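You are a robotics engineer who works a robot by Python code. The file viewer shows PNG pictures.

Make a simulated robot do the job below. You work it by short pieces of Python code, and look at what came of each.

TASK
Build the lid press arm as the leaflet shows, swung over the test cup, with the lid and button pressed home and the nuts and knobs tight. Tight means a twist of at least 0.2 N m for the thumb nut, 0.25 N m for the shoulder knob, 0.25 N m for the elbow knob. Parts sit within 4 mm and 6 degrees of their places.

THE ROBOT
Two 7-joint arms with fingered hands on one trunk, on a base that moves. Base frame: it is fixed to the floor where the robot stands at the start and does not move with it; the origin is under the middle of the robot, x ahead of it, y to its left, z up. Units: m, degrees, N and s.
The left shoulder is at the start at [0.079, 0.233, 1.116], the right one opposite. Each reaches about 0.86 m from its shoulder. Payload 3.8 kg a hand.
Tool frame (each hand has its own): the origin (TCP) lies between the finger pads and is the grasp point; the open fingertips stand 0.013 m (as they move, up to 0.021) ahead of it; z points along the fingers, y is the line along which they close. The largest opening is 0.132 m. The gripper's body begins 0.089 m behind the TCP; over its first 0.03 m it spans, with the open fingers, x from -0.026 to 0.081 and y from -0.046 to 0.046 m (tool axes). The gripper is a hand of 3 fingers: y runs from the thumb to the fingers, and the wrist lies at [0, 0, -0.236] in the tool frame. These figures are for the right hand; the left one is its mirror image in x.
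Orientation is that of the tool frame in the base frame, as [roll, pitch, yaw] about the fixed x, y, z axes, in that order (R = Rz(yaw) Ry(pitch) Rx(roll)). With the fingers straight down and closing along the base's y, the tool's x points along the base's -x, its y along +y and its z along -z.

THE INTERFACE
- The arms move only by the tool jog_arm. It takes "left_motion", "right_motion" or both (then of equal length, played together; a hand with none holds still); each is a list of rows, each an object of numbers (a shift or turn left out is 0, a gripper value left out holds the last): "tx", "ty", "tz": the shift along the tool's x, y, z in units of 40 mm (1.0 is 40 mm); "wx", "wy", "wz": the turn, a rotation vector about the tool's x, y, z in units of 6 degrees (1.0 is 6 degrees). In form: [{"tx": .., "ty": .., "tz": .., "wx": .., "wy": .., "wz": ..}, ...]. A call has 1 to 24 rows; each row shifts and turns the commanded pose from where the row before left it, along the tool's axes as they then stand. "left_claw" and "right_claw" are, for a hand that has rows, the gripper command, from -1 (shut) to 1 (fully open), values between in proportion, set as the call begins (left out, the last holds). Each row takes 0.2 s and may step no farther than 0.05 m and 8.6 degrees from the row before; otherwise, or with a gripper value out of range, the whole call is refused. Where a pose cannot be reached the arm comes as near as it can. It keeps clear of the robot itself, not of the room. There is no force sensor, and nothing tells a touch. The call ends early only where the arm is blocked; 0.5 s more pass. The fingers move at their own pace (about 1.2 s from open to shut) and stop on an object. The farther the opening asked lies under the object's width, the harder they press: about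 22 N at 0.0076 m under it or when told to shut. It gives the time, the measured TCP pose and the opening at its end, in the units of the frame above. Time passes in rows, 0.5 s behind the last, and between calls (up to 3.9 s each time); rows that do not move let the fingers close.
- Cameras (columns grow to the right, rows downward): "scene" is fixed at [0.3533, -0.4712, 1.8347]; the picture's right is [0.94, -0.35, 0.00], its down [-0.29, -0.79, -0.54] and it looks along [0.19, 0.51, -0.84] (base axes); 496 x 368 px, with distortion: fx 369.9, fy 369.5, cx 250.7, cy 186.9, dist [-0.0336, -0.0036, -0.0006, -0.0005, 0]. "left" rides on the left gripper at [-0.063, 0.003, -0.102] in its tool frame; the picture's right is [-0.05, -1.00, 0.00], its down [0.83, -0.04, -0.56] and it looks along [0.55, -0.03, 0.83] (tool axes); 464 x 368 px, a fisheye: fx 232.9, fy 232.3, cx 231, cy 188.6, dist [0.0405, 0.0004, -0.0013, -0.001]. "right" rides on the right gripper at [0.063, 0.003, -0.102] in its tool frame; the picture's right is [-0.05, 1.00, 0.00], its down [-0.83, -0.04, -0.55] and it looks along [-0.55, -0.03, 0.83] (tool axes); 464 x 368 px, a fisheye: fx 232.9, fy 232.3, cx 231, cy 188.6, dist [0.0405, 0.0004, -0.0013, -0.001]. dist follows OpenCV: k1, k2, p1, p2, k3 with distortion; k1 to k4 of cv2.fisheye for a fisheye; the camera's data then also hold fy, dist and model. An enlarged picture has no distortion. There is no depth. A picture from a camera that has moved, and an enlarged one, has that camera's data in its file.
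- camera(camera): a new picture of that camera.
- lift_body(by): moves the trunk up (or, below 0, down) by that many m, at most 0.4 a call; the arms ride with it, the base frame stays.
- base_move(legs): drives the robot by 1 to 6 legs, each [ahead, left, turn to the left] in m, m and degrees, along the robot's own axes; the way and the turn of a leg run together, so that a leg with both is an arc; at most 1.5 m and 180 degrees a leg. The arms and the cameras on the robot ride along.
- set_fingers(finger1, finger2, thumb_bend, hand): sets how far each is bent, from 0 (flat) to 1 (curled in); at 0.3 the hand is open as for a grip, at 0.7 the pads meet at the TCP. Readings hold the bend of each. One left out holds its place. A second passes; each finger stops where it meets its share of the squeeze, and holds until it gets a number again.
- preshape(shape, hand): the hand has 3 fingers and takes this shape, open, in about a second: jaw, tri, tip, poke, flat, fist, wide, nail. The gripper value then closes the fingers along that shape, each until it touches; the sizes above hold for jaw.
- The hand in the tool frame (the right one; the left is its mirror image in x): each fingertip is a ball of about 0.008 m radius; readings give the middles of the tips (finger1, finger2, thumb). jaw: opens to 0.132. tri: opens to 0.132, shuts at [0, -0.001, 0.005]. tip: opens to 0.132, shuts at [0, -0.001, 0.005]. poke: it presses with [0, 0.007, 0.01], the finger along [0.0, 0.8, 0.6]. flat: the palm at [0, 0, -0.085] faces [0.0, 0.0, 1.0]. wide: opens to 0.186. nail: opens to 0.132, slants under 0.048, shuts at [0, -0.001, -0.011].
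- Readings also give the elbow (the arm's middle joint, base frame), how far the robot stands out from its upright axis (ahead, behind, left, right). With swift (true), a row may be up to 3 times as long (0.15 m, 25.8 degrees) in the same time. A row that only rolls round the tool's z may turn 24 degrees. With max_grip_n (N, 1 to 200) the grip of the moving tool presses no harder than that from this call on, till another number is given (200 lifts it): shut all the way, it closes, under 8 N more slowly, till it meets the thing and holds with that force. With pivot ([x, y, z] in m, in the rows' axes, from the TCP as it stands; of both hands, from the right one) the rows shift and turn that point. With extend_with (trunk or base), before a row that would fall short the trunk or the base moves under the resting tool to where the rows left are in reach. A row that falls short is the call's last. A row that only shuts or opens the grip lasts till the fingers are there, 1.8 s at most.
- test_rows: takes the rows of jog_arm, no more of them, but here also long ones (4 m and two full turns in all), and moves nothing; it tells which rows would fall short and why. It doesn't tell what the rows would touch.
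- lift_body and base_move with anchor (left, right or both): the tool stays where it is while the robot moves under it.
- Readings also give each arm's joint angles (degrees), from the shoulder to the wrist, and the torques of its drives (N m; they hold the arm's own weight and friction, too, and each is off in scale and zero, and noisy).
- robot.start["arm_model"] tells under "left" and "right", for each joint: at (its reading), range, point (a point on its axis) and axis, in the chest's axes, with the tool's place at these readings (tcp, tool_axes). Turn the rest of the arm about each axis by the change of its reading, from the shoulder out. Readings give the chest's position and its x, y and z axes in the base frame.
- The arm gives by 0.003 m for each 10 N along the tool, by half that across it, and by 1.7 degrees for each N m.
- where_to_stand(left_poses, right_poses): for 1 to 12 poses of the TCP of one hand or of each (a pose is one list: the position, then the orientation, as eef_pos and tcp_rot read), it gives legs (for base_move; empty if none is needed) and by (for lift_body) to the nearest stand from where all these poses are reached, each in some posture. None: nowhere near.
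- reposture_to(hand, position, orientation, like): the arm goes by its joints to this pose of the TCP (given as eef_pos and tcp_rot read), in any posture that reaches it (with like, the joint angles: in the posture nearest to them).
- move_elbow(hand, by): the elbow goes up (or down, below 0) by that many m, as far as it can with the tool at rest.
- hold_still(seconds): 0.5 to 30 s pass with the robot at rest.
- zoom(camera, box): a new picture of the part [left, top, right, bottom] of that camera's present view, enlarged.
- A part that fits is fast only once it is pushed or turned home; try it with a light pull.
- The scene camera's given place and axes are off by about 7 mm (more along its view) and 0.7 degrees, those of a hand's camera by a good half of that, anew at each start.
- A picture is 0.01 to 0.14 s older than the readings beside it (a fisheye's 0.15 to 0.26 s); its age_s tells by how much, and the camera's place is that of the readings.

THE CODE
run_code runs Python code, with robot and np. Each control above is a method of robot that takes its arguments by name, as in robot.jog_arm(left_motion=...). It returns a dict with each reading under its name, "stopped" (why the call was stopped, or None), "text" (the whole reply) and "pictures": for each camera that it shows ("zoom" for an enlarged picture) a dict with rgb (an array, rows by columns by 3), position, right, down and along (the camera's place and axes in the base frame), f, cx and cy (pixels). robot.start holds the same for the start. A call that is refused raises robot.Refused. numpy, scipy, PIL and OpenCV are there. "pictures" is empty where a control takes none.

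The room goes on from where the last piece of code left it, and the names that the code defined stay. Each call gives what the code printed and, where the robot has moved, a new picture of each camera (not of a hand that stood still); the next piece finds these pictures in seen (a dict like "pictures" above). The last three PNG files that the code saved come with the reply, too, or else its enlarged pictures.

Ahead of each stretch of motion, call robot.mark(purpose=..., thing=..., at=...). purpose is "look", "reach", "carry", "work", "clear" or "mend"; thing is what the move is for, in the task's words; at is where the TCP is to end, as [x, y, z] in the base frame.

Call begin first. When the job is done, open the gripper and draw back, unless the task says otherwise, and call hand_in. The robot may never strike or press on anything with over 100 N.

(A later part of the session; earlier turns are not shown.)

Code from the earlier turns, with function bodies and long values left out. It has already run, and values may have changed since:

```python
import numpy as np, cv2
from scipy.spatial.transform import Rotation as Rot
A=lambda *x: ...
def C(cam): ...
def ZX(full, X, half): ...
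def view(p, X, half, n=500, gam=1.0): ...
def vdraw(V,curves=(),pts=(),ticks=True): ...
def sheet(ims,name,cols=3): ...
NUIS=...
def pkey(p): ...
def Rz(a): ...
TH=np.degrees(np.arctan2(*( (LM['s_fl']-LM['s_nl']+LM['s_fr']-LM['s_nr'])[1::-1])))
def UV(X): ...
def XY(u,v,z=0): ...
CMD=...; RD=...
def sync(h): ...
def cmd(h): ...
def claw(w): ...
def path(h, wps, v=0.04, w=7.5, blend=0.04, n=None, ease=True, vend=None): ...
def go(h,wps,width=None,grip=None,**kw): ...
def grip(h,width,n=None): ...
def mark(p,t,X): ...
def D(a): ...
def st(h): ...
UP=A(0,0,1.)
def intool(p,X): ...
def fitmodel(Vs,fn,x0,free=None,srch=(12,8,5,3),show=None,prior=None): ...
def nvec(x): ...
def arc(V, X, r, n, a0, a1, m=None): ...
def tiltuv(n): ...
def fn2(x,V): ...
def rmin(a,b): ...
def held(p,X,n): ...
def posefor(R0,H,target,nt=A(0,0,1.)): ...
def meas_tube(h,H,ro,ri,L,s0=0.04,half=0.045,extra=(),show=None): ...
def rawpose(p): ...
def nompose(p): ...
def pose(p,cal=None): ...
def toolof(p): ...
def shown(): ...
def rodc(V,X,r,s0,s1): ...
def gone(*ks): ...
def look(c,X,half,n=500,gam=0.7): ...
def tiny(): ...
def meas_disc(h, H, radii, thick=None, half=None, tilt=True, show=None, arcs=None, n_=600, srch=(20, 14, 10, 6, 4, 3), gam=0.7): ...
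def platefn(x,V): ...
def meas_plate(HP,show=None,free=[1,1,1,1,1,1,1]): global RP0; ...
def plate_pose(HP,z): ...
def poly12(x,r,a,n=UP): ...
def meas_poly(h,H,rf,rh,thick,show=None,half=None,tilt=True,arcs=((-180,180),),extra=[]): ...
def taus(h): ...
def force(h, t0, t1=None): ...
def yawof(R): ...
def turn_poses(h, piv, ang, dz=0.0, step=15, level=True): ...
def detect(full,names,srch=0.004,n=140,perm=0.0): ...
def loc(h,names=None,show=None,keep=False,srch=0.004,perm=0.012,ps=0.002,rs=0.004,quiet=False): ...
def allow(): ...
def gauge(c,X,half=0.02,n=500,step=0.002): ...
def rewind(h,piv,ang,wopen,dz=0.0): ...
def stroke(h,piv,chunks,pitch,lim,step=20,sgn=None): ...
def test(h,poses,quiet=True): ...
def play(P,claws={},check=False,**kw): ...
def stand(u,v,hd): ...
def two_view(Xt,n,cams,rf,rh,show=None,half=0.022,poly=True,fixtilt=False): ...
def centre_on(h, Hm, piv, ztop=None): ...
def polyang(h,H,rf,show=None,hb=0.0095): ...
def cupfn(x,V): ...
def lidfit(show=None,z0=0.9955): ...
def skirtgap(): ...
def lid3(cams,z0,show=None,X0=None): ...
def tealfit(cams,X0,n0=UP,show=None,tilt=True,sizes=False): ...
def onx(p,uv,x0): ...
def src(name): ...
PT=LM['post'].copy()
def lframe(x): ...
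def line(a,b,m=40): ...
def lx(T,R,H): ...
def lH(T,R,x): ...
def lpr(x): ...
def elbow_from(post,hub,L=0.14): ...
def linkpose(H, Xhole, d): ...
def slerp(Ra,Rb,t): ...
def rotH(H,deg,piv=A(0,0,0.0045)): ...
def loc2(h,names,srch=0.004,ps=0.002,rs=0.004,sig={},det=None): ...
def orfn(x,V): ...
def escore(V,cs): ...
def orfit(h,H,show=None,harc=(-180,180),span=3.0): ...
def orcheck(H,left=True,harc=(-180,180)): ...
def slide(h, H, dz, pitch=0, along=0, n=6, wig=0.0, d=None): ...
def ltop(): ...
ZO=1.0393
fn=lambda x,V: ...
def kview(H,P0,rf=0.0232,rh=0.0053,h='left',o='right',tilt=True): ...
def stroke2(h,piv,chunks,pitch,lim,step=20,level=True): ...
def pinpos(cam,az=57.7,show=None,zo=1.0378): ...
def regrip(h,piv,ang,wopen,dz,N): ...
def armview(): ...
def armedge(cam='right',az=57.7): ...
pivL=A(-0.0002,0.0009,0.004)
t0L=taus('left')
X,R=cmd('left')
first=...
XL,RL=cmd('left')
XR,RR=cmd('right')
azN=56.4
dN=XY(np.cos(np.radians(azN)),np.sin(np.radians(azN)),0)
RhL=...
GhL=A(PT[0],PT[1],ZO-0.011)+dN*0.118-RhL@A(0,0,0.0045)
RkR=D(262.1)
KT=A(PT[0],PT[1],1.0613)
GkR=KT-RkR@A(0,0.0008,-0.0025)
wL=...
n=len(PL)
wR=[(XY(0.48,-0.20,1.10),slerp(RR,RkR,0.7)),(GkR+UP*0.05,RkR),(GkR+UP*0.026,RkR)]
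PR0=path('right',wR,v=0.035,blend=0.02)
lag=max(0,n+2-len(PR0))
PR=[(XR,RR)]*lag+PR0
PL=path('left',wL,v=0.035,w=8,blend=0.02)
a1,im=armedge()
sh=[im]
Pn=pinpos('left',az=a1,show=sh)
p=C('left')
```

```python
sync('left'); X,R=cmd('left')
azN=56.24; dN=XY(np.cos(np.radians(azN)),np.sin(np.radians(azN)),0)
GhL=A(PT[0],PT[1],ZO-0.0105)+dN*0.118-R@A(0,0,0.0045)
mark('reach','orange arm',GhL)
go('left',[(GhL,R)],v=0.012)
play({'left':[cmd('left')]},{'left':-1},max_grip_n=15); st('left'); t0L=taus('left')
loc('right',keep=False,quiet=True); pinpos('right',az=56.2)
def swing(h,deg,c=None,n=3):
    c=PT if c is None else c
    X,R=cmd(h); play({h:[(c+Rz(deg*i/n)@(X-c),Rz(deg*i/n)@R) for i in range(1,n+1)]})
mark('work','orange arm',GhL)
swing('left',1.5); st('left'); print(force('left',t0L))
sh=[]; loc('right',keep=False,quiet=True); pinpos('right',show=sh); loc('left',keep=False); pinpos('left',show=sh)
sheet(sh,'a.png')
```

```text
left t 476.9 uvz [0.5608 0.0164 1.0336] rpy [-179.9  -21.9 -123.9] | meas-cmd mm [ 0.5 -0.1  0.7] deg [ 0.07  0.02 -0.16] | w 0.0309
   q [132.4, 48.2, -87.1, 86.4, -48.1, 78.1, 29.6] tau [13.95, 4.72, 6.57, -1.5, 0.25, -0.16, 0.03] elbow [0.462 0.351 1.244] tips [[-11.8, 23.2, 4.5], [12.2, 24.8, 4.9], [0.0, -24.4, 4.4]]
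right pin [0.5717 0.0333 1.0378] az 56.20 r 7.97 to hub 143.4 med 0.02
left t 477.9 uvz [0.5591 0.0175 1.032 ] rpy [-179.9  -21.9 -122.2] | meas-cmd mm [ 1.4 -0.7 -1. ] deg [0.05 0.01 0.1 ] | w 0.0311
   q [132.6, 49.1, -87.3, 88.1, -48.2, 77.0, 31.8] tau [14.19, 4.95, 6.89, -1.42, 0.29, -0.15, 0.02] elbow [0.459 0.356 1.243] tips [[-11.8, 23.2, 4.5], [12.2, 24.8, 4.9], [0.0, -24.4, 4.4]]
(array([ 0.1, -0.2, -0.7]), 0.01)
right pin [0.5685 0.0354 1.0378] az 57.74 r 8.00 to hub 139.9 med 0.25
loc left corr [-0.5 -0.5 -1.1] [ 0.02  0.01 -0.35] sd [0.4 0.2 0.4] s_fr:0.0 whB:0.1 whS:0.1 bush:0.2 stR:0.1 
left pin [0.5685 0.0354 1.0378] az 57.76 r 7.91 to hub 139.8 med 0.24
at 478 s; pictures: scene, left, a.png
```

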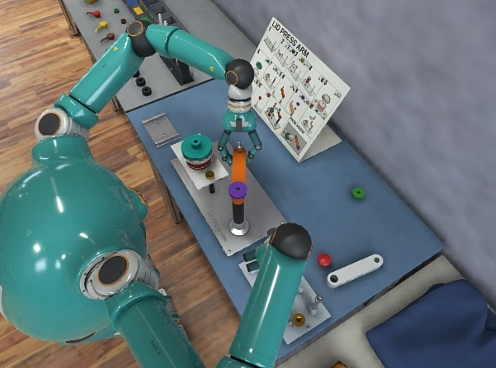

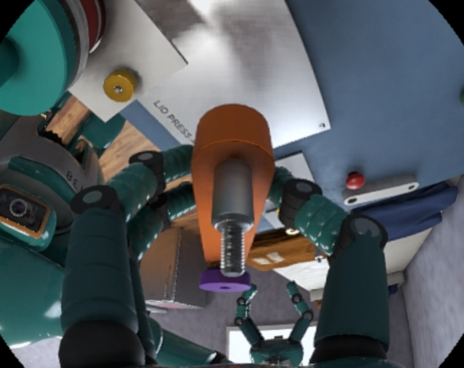

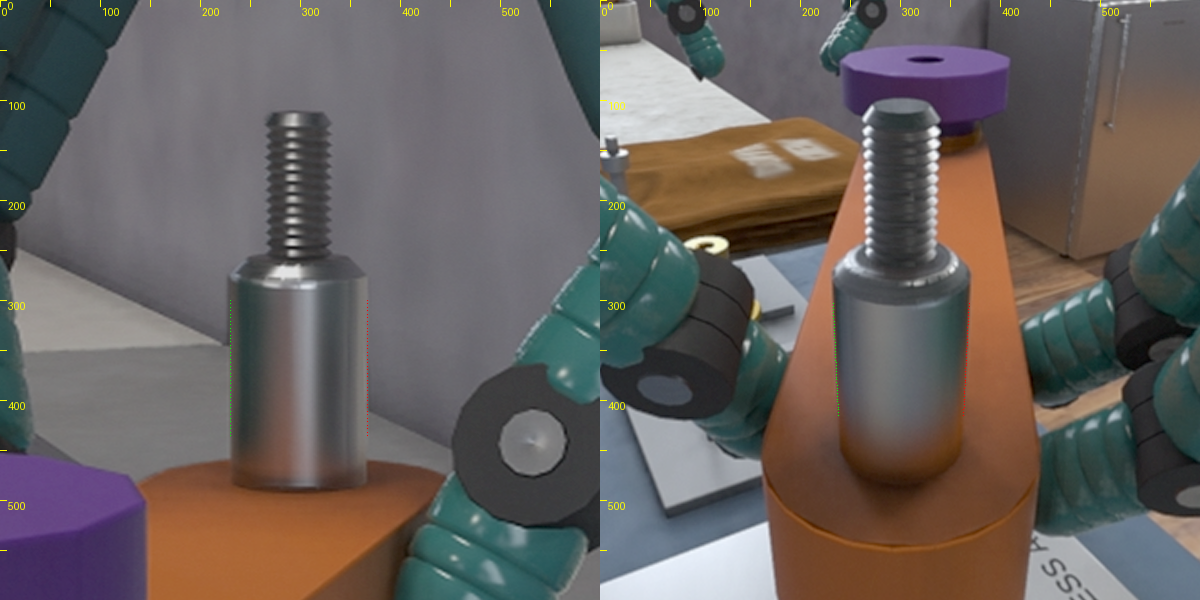

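```python
XR,RR=cmd('right')
RkR=D(292.1-30+1.0); GkR=KT-RkR@A(0,0.0008,-0.0025)
wR=[(XY(0.48,-0.20,1.10),slerp(RR,RkR,0.7)),(GkR+UP*0.045,RkR),(GkR+UP*0.026,RkR)]
PR=path('right',wR,v=0.035,blend=0.02)
ok=test('right',PR+[(GkR,RkR)]+[(GkR,Rz(-a)@RkR) for a in (40,80,120,160)]); print(ok)
if ok:
    mark('reach','shoulder knob',GkR)
    play({'right':PR},{'right':claw(0.062)}); st('right')
    loc('right',keep=False); sh=[]
    HKr,XK,nK,V=meas_poly('right',held(C('right'),KT,UP),0.0232,0.0053,0.018,show=sh,tilt=False,half=0.045)
    polyang('right',HKr,0.0232)
    sh.append(look('left',KT,0.07)['rgb']); sheet(sh,'a.png')
```

```text
True
right t 480.2 uvz [ 0.4964 -0.0819  1.0864] rpy [179.8   0.2 -96.9] | meas-cmd mm [1.8 1.2 1.6] deg [ 0.17  0.14 -0.02] | w 0.0613
   q [136.8, 67.6, -77.1, 111.4, 121.8, -97.0, -97.0] tau [15.76, 0.75, 3.34, -3.02, -0.04, 0.07, -0.04] elbow [ 0.401 -0.362  1.272] tips [[12.2, 38.5, 5.5], [-12.7, 38.2, 5.1], [-0.6, -39.5, 4.2]]
loc right corr [-0.3  0.5 -1. ] [-0.09 -0.   -0.01] sd [0.2 0.3 0.2] s_nr:0.0 s_fr:0.1 t1:0.1 green:0.1 stR:0.1 post:0.1 hub:0.0 
top [ 0.4938 -0.083   1.0613] tilt [-0. -0.] med 0.22 ang 2.6
  in tool [ 1.7  2.  23.9] [-0.001  0.003 -1.   ]
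   angle to hand 28.8, to table 2.8 [ 2.5  2.1 23. ]
at 480 s; pictures: scene, right, a.png
```

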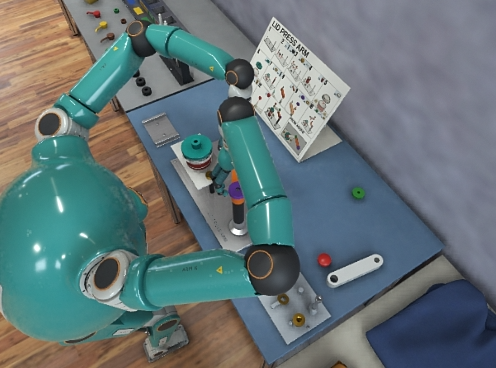

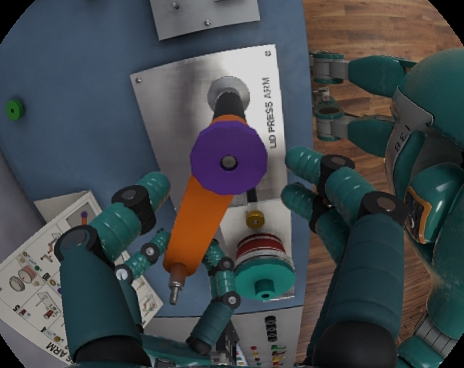

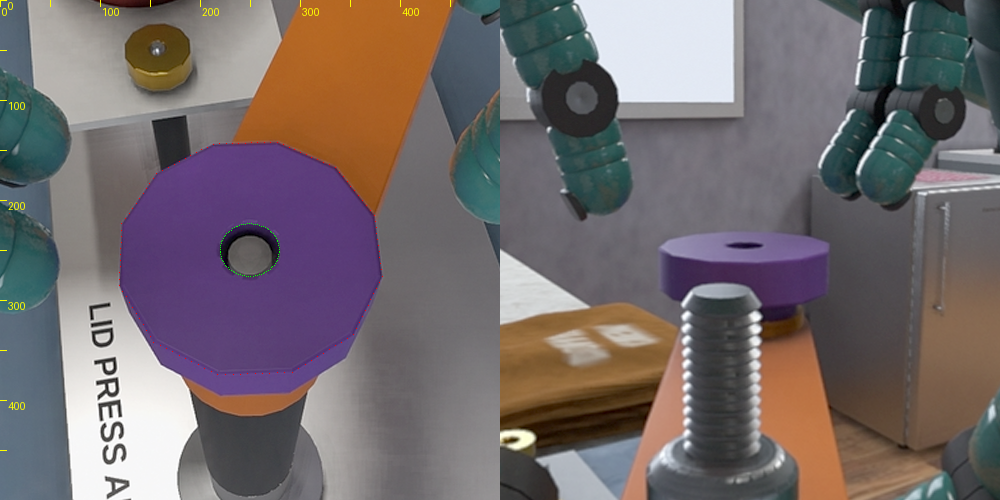

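```python
sync('right'); X,R=cmd('right')
Rg=D(261.9); Xg=KT-Rg@A(0,0.0010,-0.003)
go('right',[(Xg+UP*0.015,Rg),(Xg,Rg)],v=0.012,blend=0.005); st('right')
sh=[]; HKr,XK,nK,V=meas_poly('right',(A(0,0.001,-0.003),A(0,0,-1.)),0.0232,0.0053,0.018,show=sh,tilt=False,half=0.045)
if np.abs(HKr[0][:2]-A(0,0.001)).max()>0.0008 or abs(HKr[0][2]+0.003)>0.0015:
    play({'right':[centre_on('right',HKr[0],A(0,0.001),-0.003)]})
t0R=taus('right')
play({'right':[cmd('right')]},{'right':-1},max_grip_n=16); st('right'); print(force('right',t0R))
HKr,XK,nK,V=meas_poly('right',(A(0,0.001,-0.003),A(0,0,-1.)),0.0232,0.0053,0.018,show=sh,tilt=False,half=0.045)
polyang('right',HKr,0.0232)
sheet(sh,'a.png')
```

```text
right t 481.5 uvz [ 0.4928 -0.0837  1.0587] rpy [-180.     0.1  -97.7] | meas-cmd mm [-1.9 -0.6  0.4] deg [ 0.12 -0.03  0.38] | w 0.0613
   q [134.0, 68.4, -77.6, 115.0, 119.4, -94.1, -94.9] tau [16.69, 1.11, 3.29, -3.26, -0.07, 0.03, -0.04] elbow [ 0.403 -0.368  1.259] tips [[12.2, 38.5, 5.5], [-12.7, 38.2, 5.1], [-0.6, -39.5, 4.2]]
top [ 0.493  -0.0831  1.0607] tilt [-0.03 -0.12] med 0.26 ang 2.6
  in tool [-0.6 -0.  -1.9] [ 0.  0. -1.]
right t 483.7 uvz [ 0.4934 -0.0819  1.0577] rpy [180.    0.2 -97.8] | meas-cmd mm [-2.4  0.8  0.5] deg [ 0.18 -0.02  0.31] | w 0.0398
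   q [133.9, 68.2, -77.7, 115.0, 119.2, -93.9, -94.9] tau [16.4, 0.38, 3.08, -3.08, 0.29, -0.13, -0.05] elbow [ 0.407 -0.367  1.258] tips [[12.8, 27.5, 5.5], [-11.9, 27.2, 4.8], [0.0, -29.5, 3.6]]
(array([1.5, 0.4, 0.1]), -0.07)
top [ 0.4922 -0.0819  1.0617] tilt [-0.02 -0.18] med 0.25 ang 2.6
  in tool [ 0.2  1.2 -4. ] [-0. -0. -1.]
   angle to hand 29.6, to table 2.7 [ 1.4  1.3 -5.2]
at 484 s; pictures: scene, right, a.png
```

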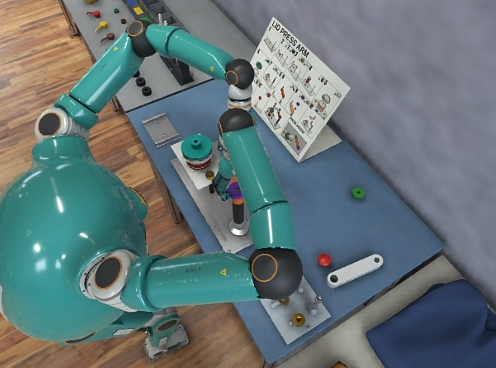

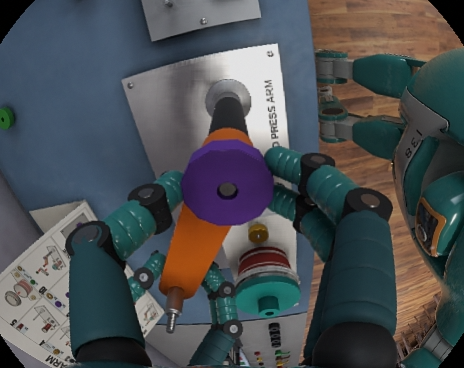

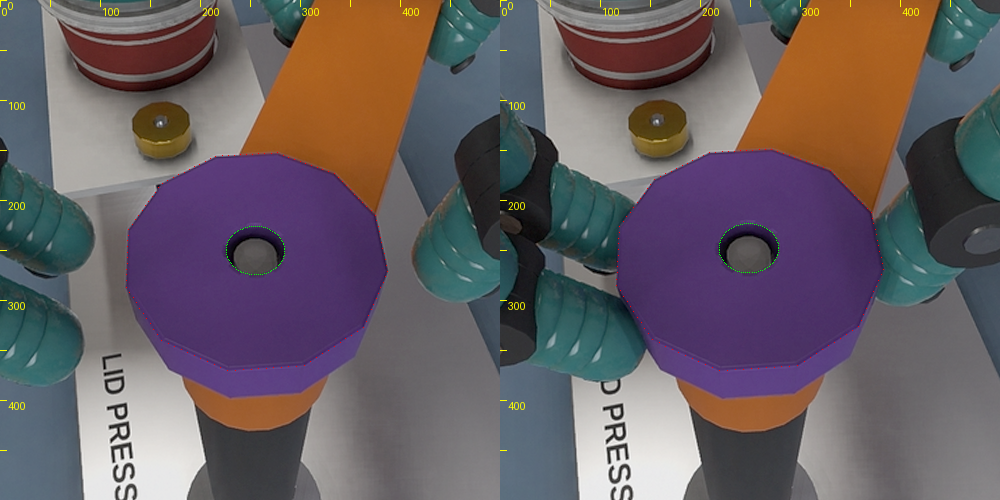

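```python
pivR=A(0.0002,0.0012,0.004); t0R=taus('right')
mark('work','shoulder knob',cmd('right')[0])
def tighten(h,piv,H,rf,steps,lim,pitch=0.0,watch=None):
    for a in steps:
        play({h:turn_poses(h,piv,a,dz=-pitch*a/360,step=10)}); t=taus(h)
        print('j7',RD[h+'_joint angles'][6],'tau7',t[6],force(h,t0R if h=='right' else t0L),'w',RD[h+'_width'])
        polyang(h,H,rf)
        if watch: watch()
        if abs(t[6])>lim: return True
    return False
def wpin():
    loc('left',keep=False,quiet=True); pinpos('left')
print(tighten('right',pivR,HKr,0.0232,[30,20,20,20],0.3,0.001,wpin)); tiny()
```

```text
j7 -66.2 tau7 0.01 (array([3.1, 0.6, 4.1]), 0.05) w 0.0368
   angle to hand 2.4, to table 5.4 [ 1.8  3.  -2.5]
<string>:24: RuntimeWarning: invalid value encountered in sqrt
left pin [0.5679 0.0358 1.0378] az 58.03 r 7.88 to hub 139.2 med 0.25
j7 -47.0 tau7 0.08 (array([ 0.4, -1.9,  7.5]), 0.13) w 0.0361
   angle to hand 1.1, to table 14.2 [ 1.1  2.4 -2.1]
left pin [0.569  0.035  1.0378] az 57.48 r 7.97 to hub 140.5 med 0.24
j7 -27.8 tau7 0.12 (array([ 0.8, -2.3,  7.2]), 0.17) w 0.0342
   angle to hand 30.0, to table 23.4 [ 0.7  1.8 -3.3]
left pin [0.5702 0.0343 1.0378] az 56.93 r 7.90 to hub 141.7 med 0.25
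j7 -9.0 tau7 0.17 (array([-0.3, -2.5,  7.4]), 0.22) w 0.0342
   angle to hand 0.9, to table 4.2 [ 0.8  2.  -2.3]
left pin [ 0.6036 -0.1699  1.0378] az -38.36 r 166.38 to hub 339.0 med 0.49
False
at 506 s; pictures: scene, right, left
```

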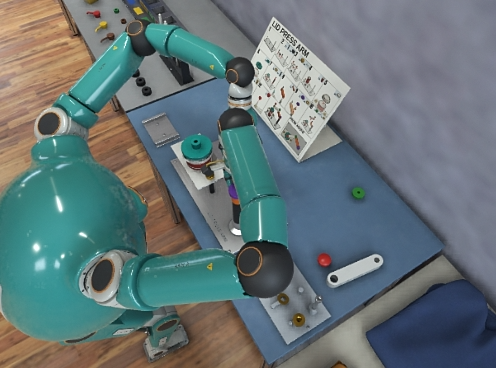

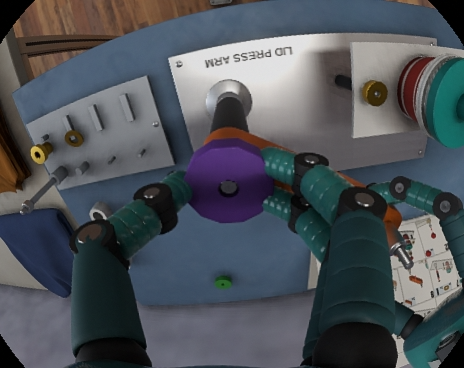

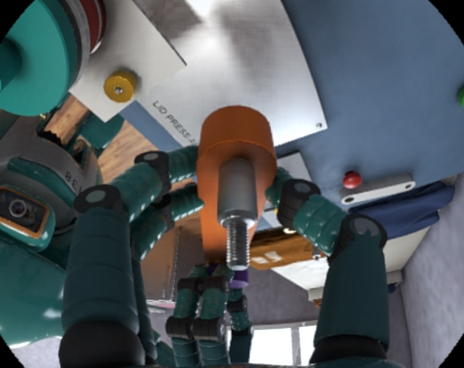

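```python
st('right'); st('left'); print(force('left',t0L))
loc('left',keep=False); loc('right',keep=False); sh=[]
pinpos('left',az=56.4,show=sh); pinpos('right',az=56.4,show=sh)
sh.append(look('left',KT,0.06,n=600)['rgb'])
HKr,XK,nK,V=meas_poly('right',HKr,0.0232,0.0053,0.018,show=sh,tilt=False,half=0.045)
sheet(sh,'a.png',2)
```

```text
right t 505.6 uvz [ 0.4932 -0.0838  1.0595] rpy [180.    0.1 172.4] | meas-cmd mm [-1.5  0.1  2.5] deg [ 0.01 -0.08  0.48] | w 0.0342
   q [144.1, 69.2, -91.2, 115.2, 122.8, -87.5, -9.0] tau [12.64, -1.13, 2.18, -2.29, 0.37, 0.33, 0.17] elbow [ 0.383 -0.366  1.293] tips [[12.5, 24.3, 5.8], [-12.0, 25.0, 4.8], [-0.2, -24.6, 3.7]]
left t 505.6 uvz [0.5605 0.0191 1.0339] rpy [-179.6  -21.9 -122.3] | meas-cmd mm [2.8 0.9 1. ] deg [-0.15 -0.24  0.07] | w 0.0298
   q [132.3, 49.1, -87.2, 87.5, -48.3, 77.2, 31.1] tau [11.75, -0.27, 6.04, 0.65, 1.48, -0.1, 0.15] elbow [0.458 0.354 1.249] tips [[-12.0, 19.8, 3.6], [12.3, 20.8, 4.2], [-0.2, -23.0, 4.0]]
(array([6. , 4.7, 5.7]), -0.1)
loc left corr [-1.2 -1.  -1.6] [0.01 0.02 0.06] sd [0.4 0.2 0.4] s_fr:0.1 whB:0.1 whS:0.1 bush:0.2 stR:0.1 
loc right corr [ 0.5 -0.9  0. ] [ 0.01  0.04 -0.09] sd [0.2 0.2 0.1] s_nl:0.3 s_fl:0.3 s_nr:0.0 t1:0.2 green:0.1 whB:0.0 bush:0.1 stR:0.0 post:0.2 
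left pin [0.5709 0.0339 1.0378] az 56.60 r 7.90 to hub 142.5 med 0.25
right pin [0.5715 0.0334 1.0378] az 56.26 r 8.69 to hub 143.3 med 0.35
top [ 0.4939 -0.0829  1.061 ] tilt [-0.04 -0.01] med 0.24 ang 4.5
  in tool [ 0.   1.9 -1.6] [-0.  0. -1.]
at 506 s; pictures: a.png
```

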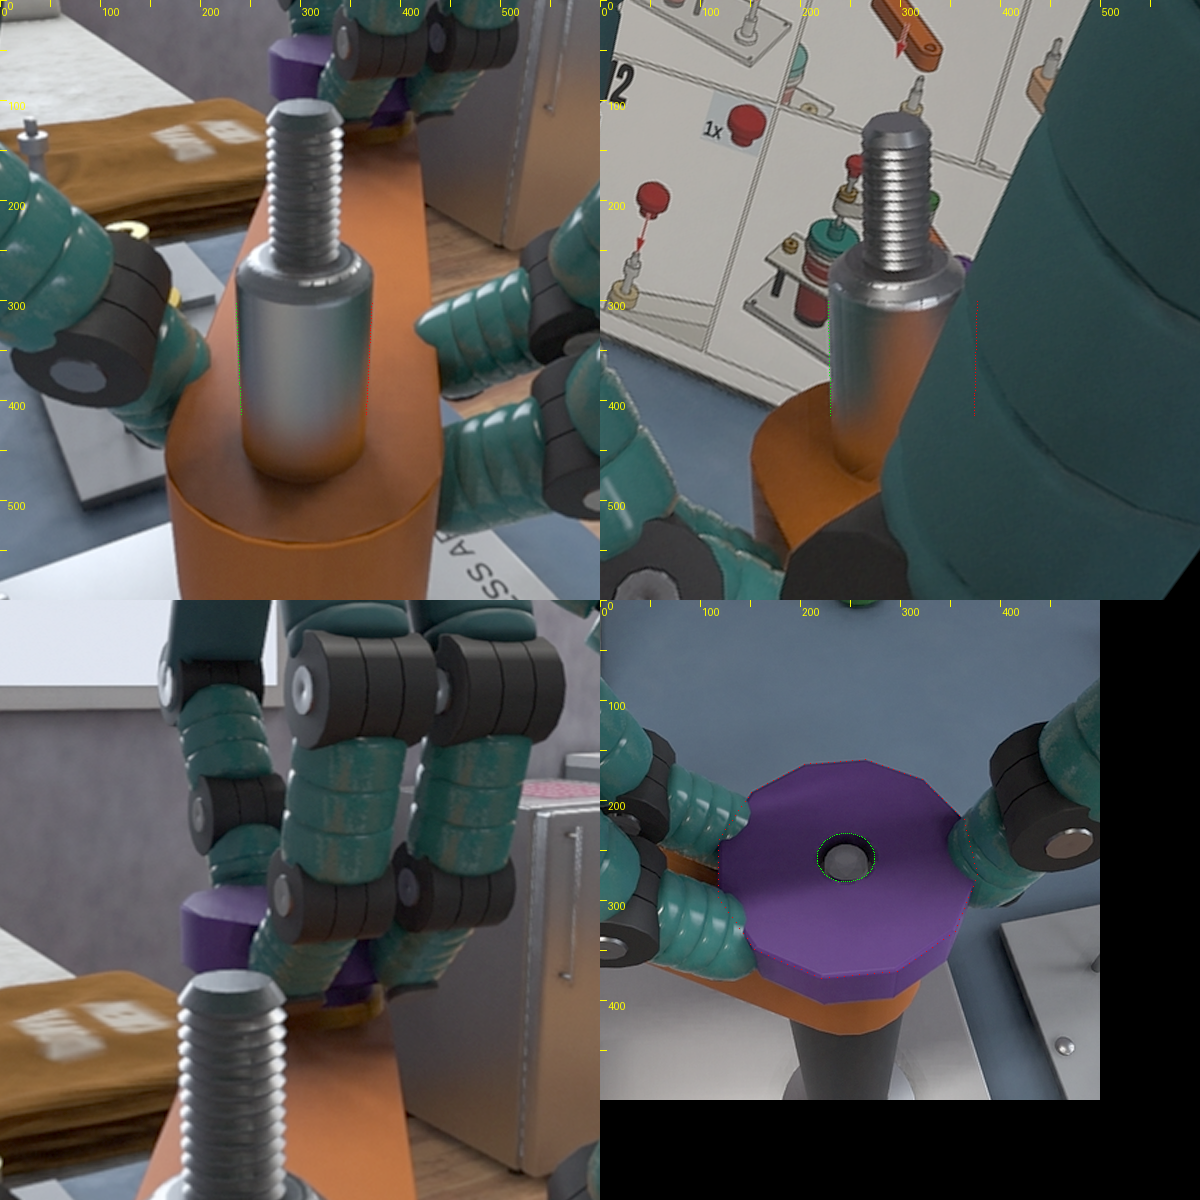

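```python
mark('mend','shoulder knob',cmd('right')[0])
XL,RL=cmd('left')
play({'right':[cmd('right')],'left':[cmd('left')]},{'right':claw(0.058),'left':claw(0.046)},max_grip_n=200)
play({'right':turn_poses('right',pivR,-60,step=20)})
st('right'); st('left')
loc('left',keep=False); loc('right',keep=False); sh=[]
Pn=pinpos('left',az=56.6,show=sh); print('pin in left tool',intool(C('left'),Pn))
HKr,XK,nK,V=meas_poly('right',(A(0,0.001,-0.003),A(0,0,-1.)),0.0232,0.0053,0.018,show=sh,tilt=False,half=0.045)
polyang('right',HKr,0.0232)
sheet(sh,'a.png',2)
```

```text
right t 508.4 uvz [ 0.4926 -0.0834  1.0578] rpy [-179.7    0.1 -127.9] | meas-cmd mm [-3.2 -0.1  0.8] deg [-0.13 -0.31  0.21] | w 0.0577
   q [138.1, 68.9, -82.7, 115.4, 120.4, -91.6, -66.1] tau [15.76, 0.15, 3.13, -3.84, 0.08, -0.02, 0.0] elbow [ 0.396 -0.372  1.272] tips [[12.1, 37.0, 5.4], [-12.4, 37.0, 4.3], [0.3, -37.4, 4.0]]
left t 508.4 uvz [0.5582 0.0176 1.0309] rpy [-180.   -21.9 -122.1] | meas-cmd mm [ 0.6 -0.6 -2. ] deg [0.07 0.05 0.18] | w 0.0464
   q [132.8, 49.1, -87.2, 88.0, -48.2, 77.1, 31.8] tau [13.68, 4.93, 6.72, -1.71, 0.3, -0.15, -0.05] elbow [0.461 0.354 1.247] tips [[-12.3, 30.6, 5.1], [11.7, 31.9, 4.6], [0.5, -32.1, 4.9]]
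loc left corr [-0.3 -0.4 -1.2] [ 0.02  0.05 -0.07] sd [0.4 0.2 0.4] s_fr:0.1 whB:0.0 whS:0.0 bush:0.0 stR:0.1 
loc right corr [ 0.7 -0.3 -1.8] [ 0.21  0.29 -1.16] sd [0.2 0.3 0.3] s_nr:0.1 s_fr:0.2 t1:0.1 green:0.1 whB:0.0 post:0.3 
left pin [0.5704 0.0342 1.0378] az 56.82 r 7.92 to hub 142.0 med 0.25
pin in left tool [-16.4932  -1.7304 -15.2915]
top [ 0.4929 -0.0831  1.0582] tilt [-0.02 -0.08] med 0.40 ang 5.0
  in tool [-0.3  1.2 -2.3] [ 0.  0. -1.]
   angle to hand 2.6, to table 4.5 [-0.3  0.9 -5.6]
at 508 s; pictures: scene, right, left, a.png
```

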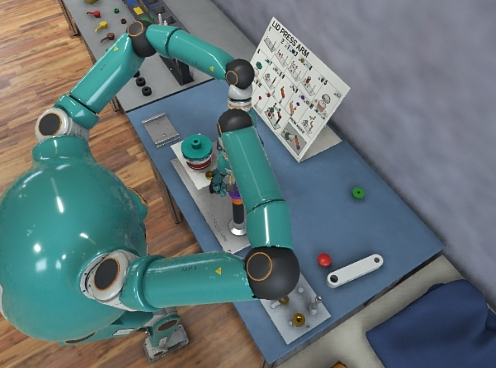

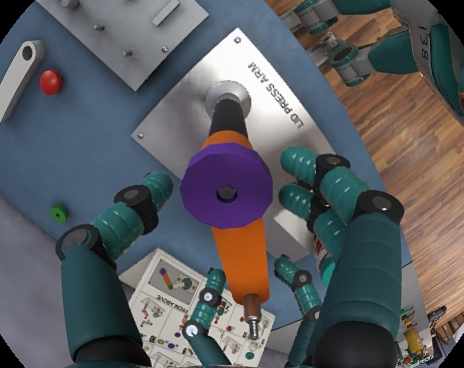

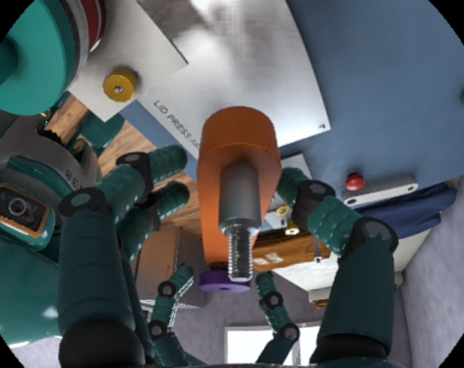

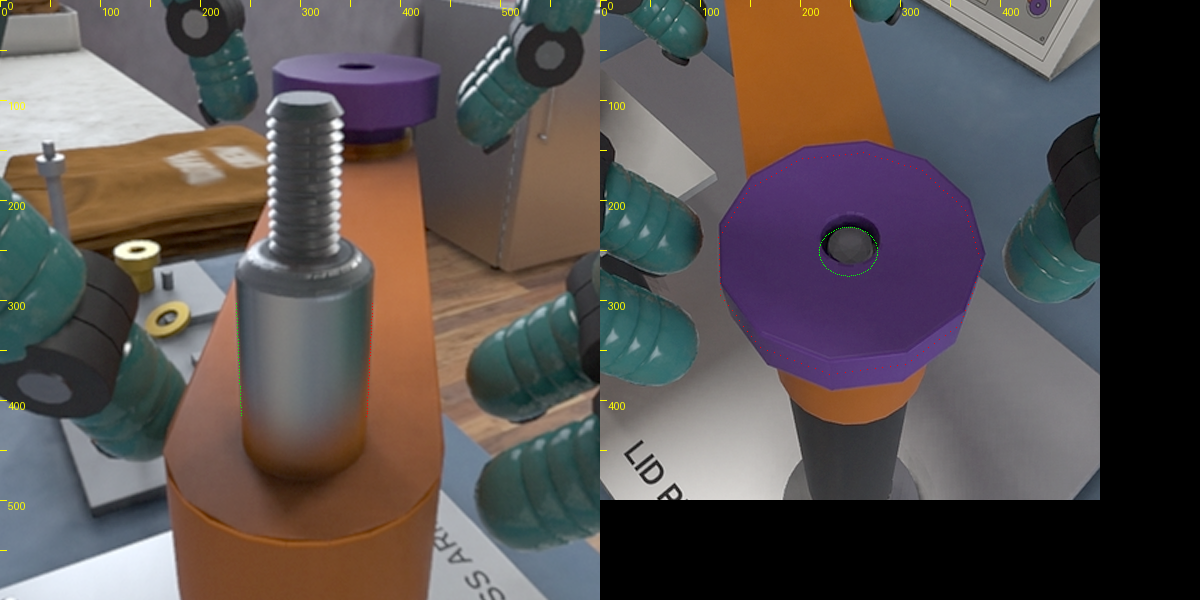

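```python
code='''
def knobfit(h,X,rf,rh,show=None):
    p=C(h); T,R=toolof(p); half=rf*1.6
    V=view(ZX(p,X,half*1.15),X,half,n=500,gam=0.7); n=UP
    fn=lambda x,V:[poly12(x[:3],rf,np.degrees(x[3]),n),arc(V,x[:3],rh,n,-180,180)]
    best=None
    for dz in (-0.003,0,0.003):
        for a in (0,10,20):
            x,m=fitmodel([V],fn,[*(X+UP*dz),np.radians(a)],srch=(14,8,5,3)); s=escore(V,fn(x,V))
            if best is None or s>best[0]: best=(s,x,m)
    s,x,m=best; a=np.degrees(x[3]); yw=np.degrees(np.arctan2(R[1,0],R[0,0])); Hm=R.T@(x[:3]-T)
    if show is not None: show.append(vdraw(V,fn(x,V)))
    print('   knob top',UV(x[:3]),'angle to hand %.1f, to table %.1f, med %.2f'%((a-yw+15)%30-15,(a-TH)%30,m),(Hm*1000).round(1))
    return Hm,(a-yw+15)%30-15
'''
exec(code); open('lib12.py','a').write(code)
sh=[]; NUIS.pop(pkey(C('right')),None)
loc('right',names=['s_nr','s_fr','t1','green','whB','stR'],keep=False)
Hm,ang=knobfit('right',KT,0.0232,0.0053,sh); sheet(sh,'a.png')
```

```text
loc right corr [-0.   0.5 -2.7] [ 0.07  0.15 -1.16] sd [0.4 0.5 0.5] s_nr:0.1 s_fr:0.1 t1:0.1 green:0.1 whB:0.1 
   knob top [ 0.4932 -0.0822  1.0599] angle to hand 2.8, to table 23.7, med 0.28 [-1.1  0.9 -4.9]
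at 508 s; pictures: a.png
```

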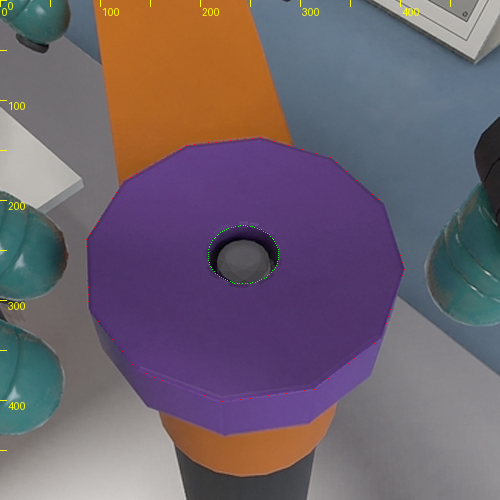

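```python
XR,RR=cmd('right')
Xc,Rc=centre_on('right',Hm,A(0,0.001),-0.0035); Rc=Rz(2.0)@Rc
play({'right':[(Xc,Rc)]*2,'left':[cmd('left')]*2},{'left':claw(0.030)}); st('left'); print(force('left',t0L))
loc('left',keep=False,quiet=True); Pn=pinpos('left',az=57.2)
az=np.degrees(np.arctan2(*UV(Pn-PT)[1::-1]))
if abs(az-57.85)>0.15:
    swing('left',57.85-az,n=2); print(force('left',t0L),RD['left_width'])
    loc('left',keep=False,quiet=True); Pn=pinpos('left',az=57.6)
Hm,ang=knobfit('right',KT,0.0232,0.0053); print(RD['time_s']); tiny()
```

```text
left t 509.3 uvz [0.5582 0.0176 1.0317] rpy [-180.   -21.9 -122. ] | meas-cmd mm [ 0.6 -0.6 -1.3] deg [0.1  0.03 0.22] | w 0.0327
   q [132.7, 49.1, -87.2, 87.9, -48.2, 77.1, 31.7] tau [13.45, 3.59, 7.19, -1.29, 0.66, -0.26, -0.04] elbow [0.461 0.354 1.247] tips [[-12.7, 24.6, 4.9], [11.7, 24.3, 4.8], [-0.1, -23.7, 4.0]]
(array([1.3, 1.3, 0.1]), 0.08)
left pin [0.5691 0.035  1.0378] az 57.45 r 7.90 to hub 140.5 med 0.25
(array([2.7, 3.8, 3.3]), 0.01) 0.0314
left pin [0.5688 0.0352 1.0378] az 57.59 r 7.91 to hub 140.2 med 0.25
   knob top [ 0.4928 -0.0833  1.0614] angle to hand 0.3, to table 24.3, med 0.26 [ 0.9  1.2 -2.7]
510.2
at 510 s; pictures: scene, left
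```

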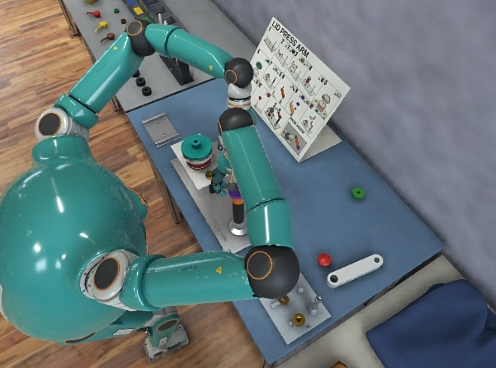

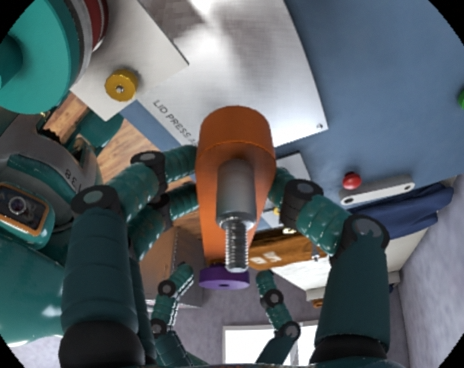

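```python
mark('work','shoulder knob',cmd('right')[0])
t0R=taus('right'); pivR=A(0.0006,0.0012,0.004)
swing('left',0.25,n=1)
play({'right':[cmd('right')]},{'right':claw(0.0365)}); print(RD['right_width'],force('right',t0R))
for a in (25,15,15,15,15):
    play({'right':turn_poses('right',pivR,a,step=10)}); t=taus('right')
    print('t',RD['time_s'],'j7',RD['right_joint angles'][6],'tau7',t[6],force('right',t0R),'w',RD['right_width'],'left',force('left',t0L))
    if t[6]>0.38: break
Hm,ang=knobfit('right',KT,0.0232,0.0053,sh:=[])
loc('left',keep=False,quiet=True); Pn=pinpos('left',az=57.4,show=sh); sheet(sh,'a.png')
```

```text
0.0371 (array([ 0.5, -3.1,  8.3]), 0.01)
t 513.3 j7 -44.5 tau7 0.06 (array([5.4, 2.8, 6.2]), 0.07) w 0.0374 left (array([2.6, 1.8, 1.8]), 0.02)
t 514.2 j7 -30.4 tau7 0.28 (array([10.7,  3.1,  6.8]), 0.3) w 0.0371 left (array([3.7, 1.2, 4. ]), -0.01)
t 515.1 j7 -15.4 tau7 -0.09 (array([ 0.5, -0.3,  6. ]), -0.07) w 0.0395 left (array([1.6, 3. , 4.1]), 0.07)
t 516.0 j7 -1.5 tau7 0.17 (array([-0.8, -1.5,  4.9]), 0.19) w 0.037 left (array([3.8, 1.4, 3.5]), 0.0)
t 516.9 j7 12.9 tau7 0.14 (array([ 8.4, -3.5,  7.4]), 0.16) w 0.0381 left (array([3.5, 1.6, 3.5]), -0.05)
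   knob top [ 0.4938 -0.083   1.0613] angle to hand 10.7, to table 9.9, med 0.24 [ 3.8  1.1 -0.6]
left pin [0.5712 0.0337 1.0378] az 56.45 r 7.92 to hub 142.8 med 0.25
at 517 s; pictures: scene, right, a.png
```

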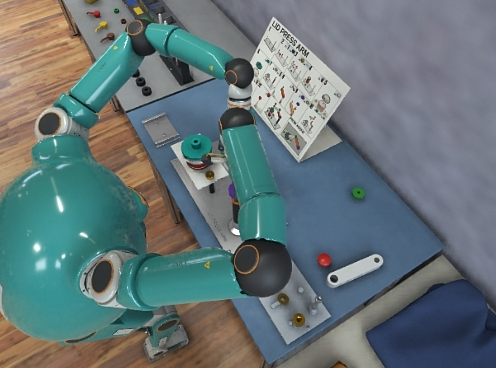

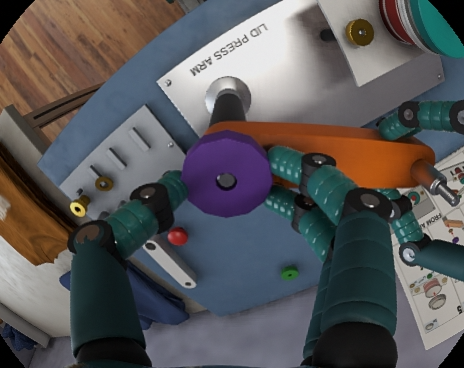

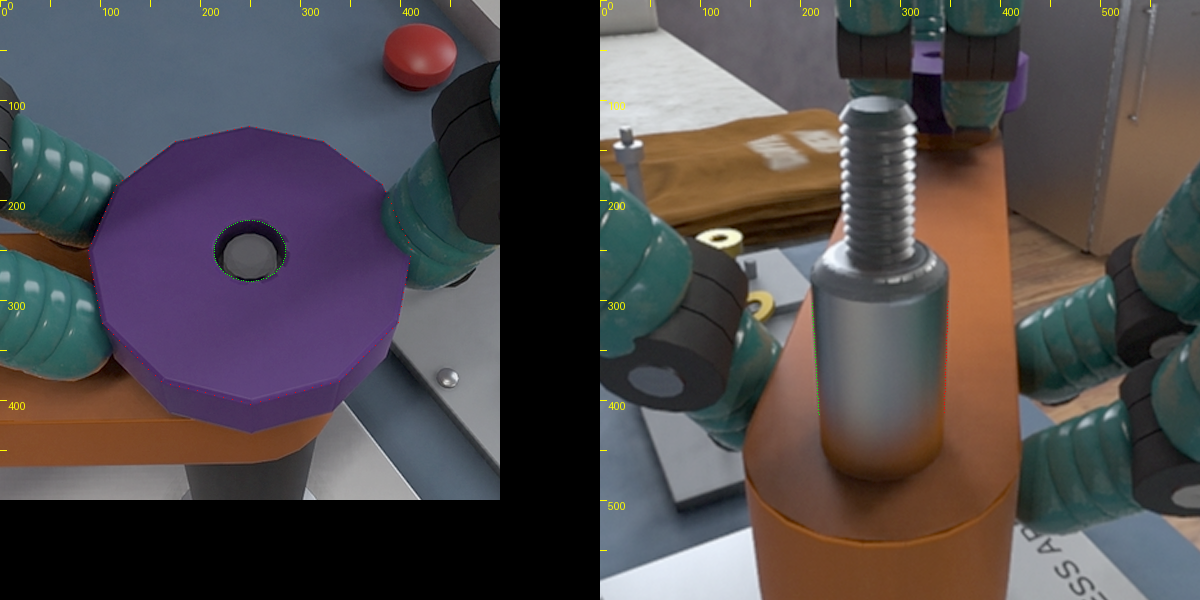

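```python
mark('mend','shoulder knob',cmd('right')[0])
play({'right':[cmd('right')]},{'right':claw(0.058)})
PR=turn_poses('right',pivR,-130.7,step=22)
XL,RL=cmd('left'); n=len(PR)
PL=[(PT+Rz(0.7*min(1,i/3))@(XL-PT),Rz(0.7*min(1,i/3))@RL) for i in range(1,n+1)]
play({'right':PR,'left':PL},check=False); st('right'); print(force('left',t0L),RD['left_width'])
sh=[]; Hm,ang=knobfit('right',KT,0.0232,0.0053,sh)
loc('left',keep=False,quiet=True); Pn=pinpos('left',az=57.2,show=sh)
sh.append(gauge('left',A(PT[0],PT[1],1.04),half=0.035,n=600,step=0.004))
sheet(sh,'a.png')
```

```text
right t 519.7 uvz [ 0.4929 -0.0824  1.0577] rpy [179.9  -0.1 -80.2] | meas-cmd mm [-3.4 -0.9 -0.7] deg [-0.15  0.06  0.22] | w 0.0575
   q [133.4, 68.0, -76.3, 114.9, 119.1, -95.0, -112.0] tau [16.4, 1.34, 3.06, -3.59, -0.21, -0.02, -0.03] elbow [ 0.406 -0.367  1.254] tips [[11.8, 36.7, 5.0], [-13.3, 37.2, 5.3], [-0.3, -37.8, 3.9]]
(array([2.2, 3. , 1.9]), 0.1) 0.0315
   knob top [ 0.4921 -0.0837  1.0594] angle to hand 4.7, to table 14.6, med 0.32 [ 1.2  1.1 -1.6]
left pin [0.5702 0.0343 1.0378] az 56.91 r 9.27 to hub 141.8 med 0.62
at 520 s; pictures: scene, right, left, a.png
```

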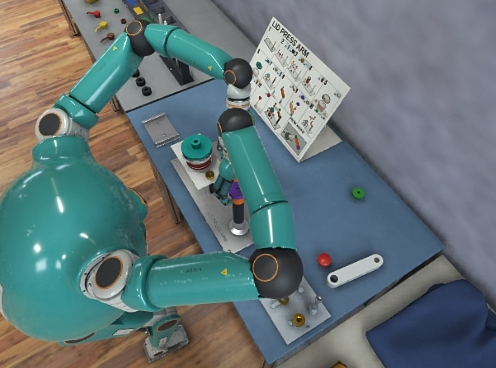

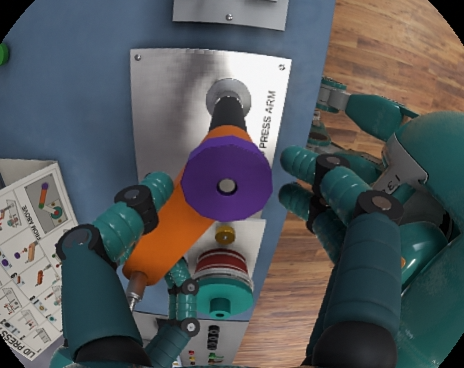

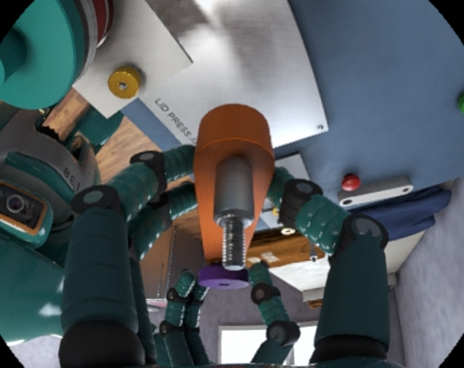

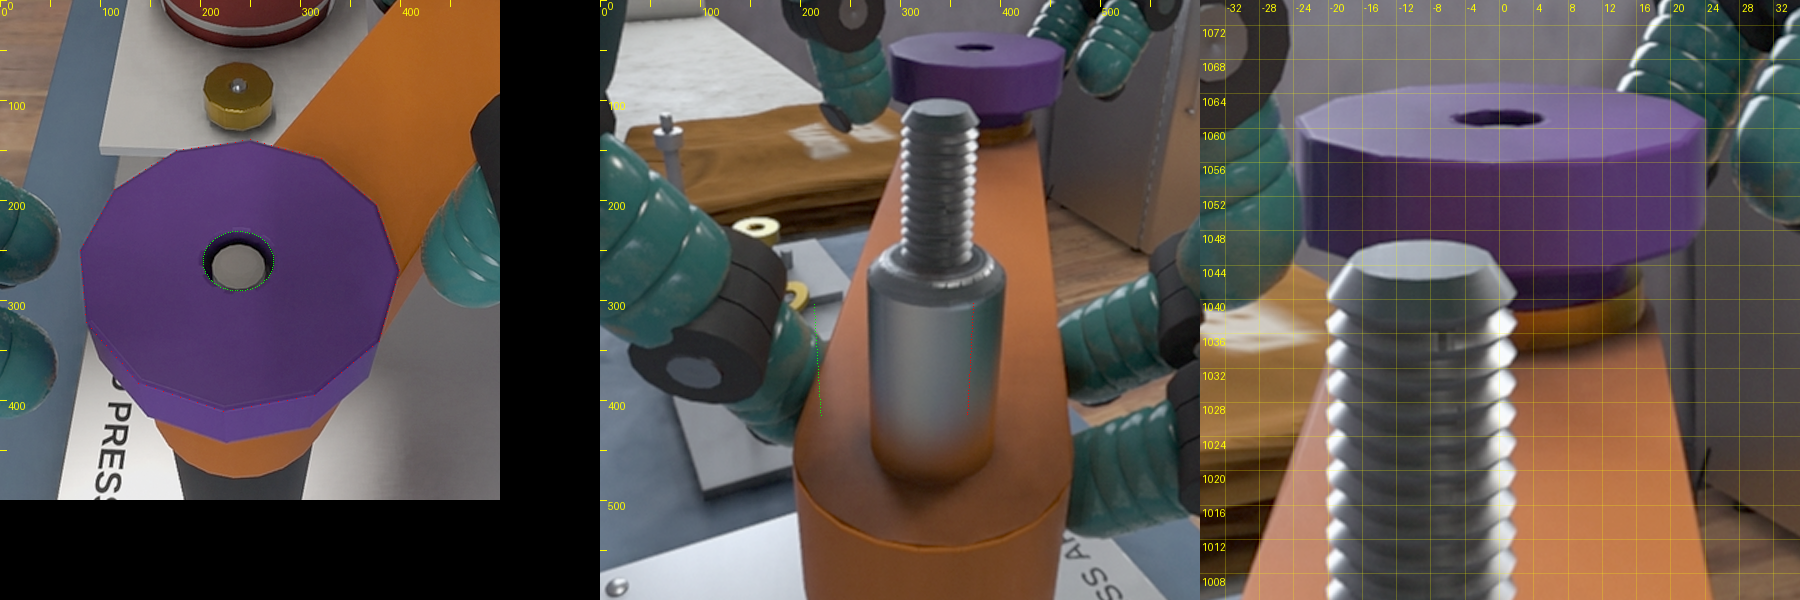

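```python
Pn=pinpos('left',az=58.9)
Xc,Rc=centre_on('right',Hm,A(0,0.001),-0.003); Rc=Rz(4.0)@Rc
XL,RL=cmd('left')
mark('work','shoulder knob',Xc)
play({'right':[(Xc,Rc)],'left':[(PT+Rz(-0.5)@(XL-PT),Rz(-0.5)@RL)]})
t0R=taus('right')
play({'right':[cmd('right')]},{'right':-1},max_grip_n=22); print(RD['right_width'],force('right',t0R))
pivR=A(0.0,0.0014,0.004)
for a in (30,30,20,20,20):
    play({'right':turn_poses('right',pivR,a,step=10)}); t=taus('right')
    print('t',RD['time_s'],'j7',RD['right_joint angles'][6],'tau7',t[6],force('right',t0R),'w',RD['right_width'],'left',force('left',t0L))
    if t[6]>0.36: break
Hm,ang=knobfit('right',KT,0.0232,0.0053,sh:=[])
loc('left',keep=False,quiet=True); Pn=pinpos('left',az=57.4,show=sh); sheet(sh,'a.png')
```

```text
left pin [0.5661 0.0369 1.0378] az 58.91 r 7.90 to hub 137.2 med 0.25
0.035 (array([-0.9,  0.9,  7.4]), 0.15)
t 523.6 j7 -88.2 tau7 0.36 (array([ -2.4, -11.6,   9.9]), 0.38) w 0.0343 left (array([4.6, 0.6, 4.3]), -0.02)
t 524.7 j7 -59.5 tau7 0.32 (array([-23.1, -23.3,   9.2]), 0.35) w 0.0313 left (array([4.1, 0.1, 2.7]), 0.0)
t 525.6 j7 -38.5 tau7 -0.07 (array([-27.7, -17. ,  16.7]), -0.04) w 0.0275 left (array([-0.6,  2.4,  4. ]), 0.14)
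t 526.5 j7 -20.6 tau7 0.35 (array([-39.6,  -7.3,  14.7]), 0.37) w 0.0248 left (array([5.1, 1.7, 3.5]), 0.01)
STOPPED: stopped in row 2 (right hand): the arm was blocked; the commanded pose is now the measured one
time_s: 527.4
left_eef_pos: [0.5443, 0.1273, 1.0365]
left_tcp_rot: [-179.4, -22.0, -110.4]
left_width: 0.0308
left_shape: jaw
left_bend: [0.62, 0.62, 0.6]
left_fingertips: [[-0.0122, 0.0214, 0.0047], [0.0119, 0.0222, 0.0048], [-0.0003, -0.0242, 0.0044]]
left_joint angles: [132.5, 49.4, -87.3, 88.1, -48.3, 76.7, 32.3]
left_joint torques: [11.95, 1.26, 5.25, 0.23, 1.09, 0.07, 0.07]
left_elbow: [0.3844, 0.4363, 1.2484]
right_eef_pos: [0.4852, 0.0133, 1.0707]
right_tcp_rot: [179.8, -1.0, -165.9]
right_width: 0.0152
right_shape: tip
right_bend: [0.75, 0.65, 0.73]
right_fingertips: [[0.0118, 0.0011,
t 527.4 j7 -17.7 tau7 0.31 (array([-11. ,  12.2,  12.4]), 0.31) w 0.0152 left (array([4.5, 2.8, 5.5]), -0.03)
   knob top [ 0.4929 -0.082   1.0613] angle to hand -9.5, to table 23.5, med 1.08 [-15.1  -4.6   9. ]
left pin [0.5687 0.0352 1.0378] az 57.64 r 7.92 to hub 140.1 med 0.25
at 528 s; pictures: scene, right, left, a.png
```

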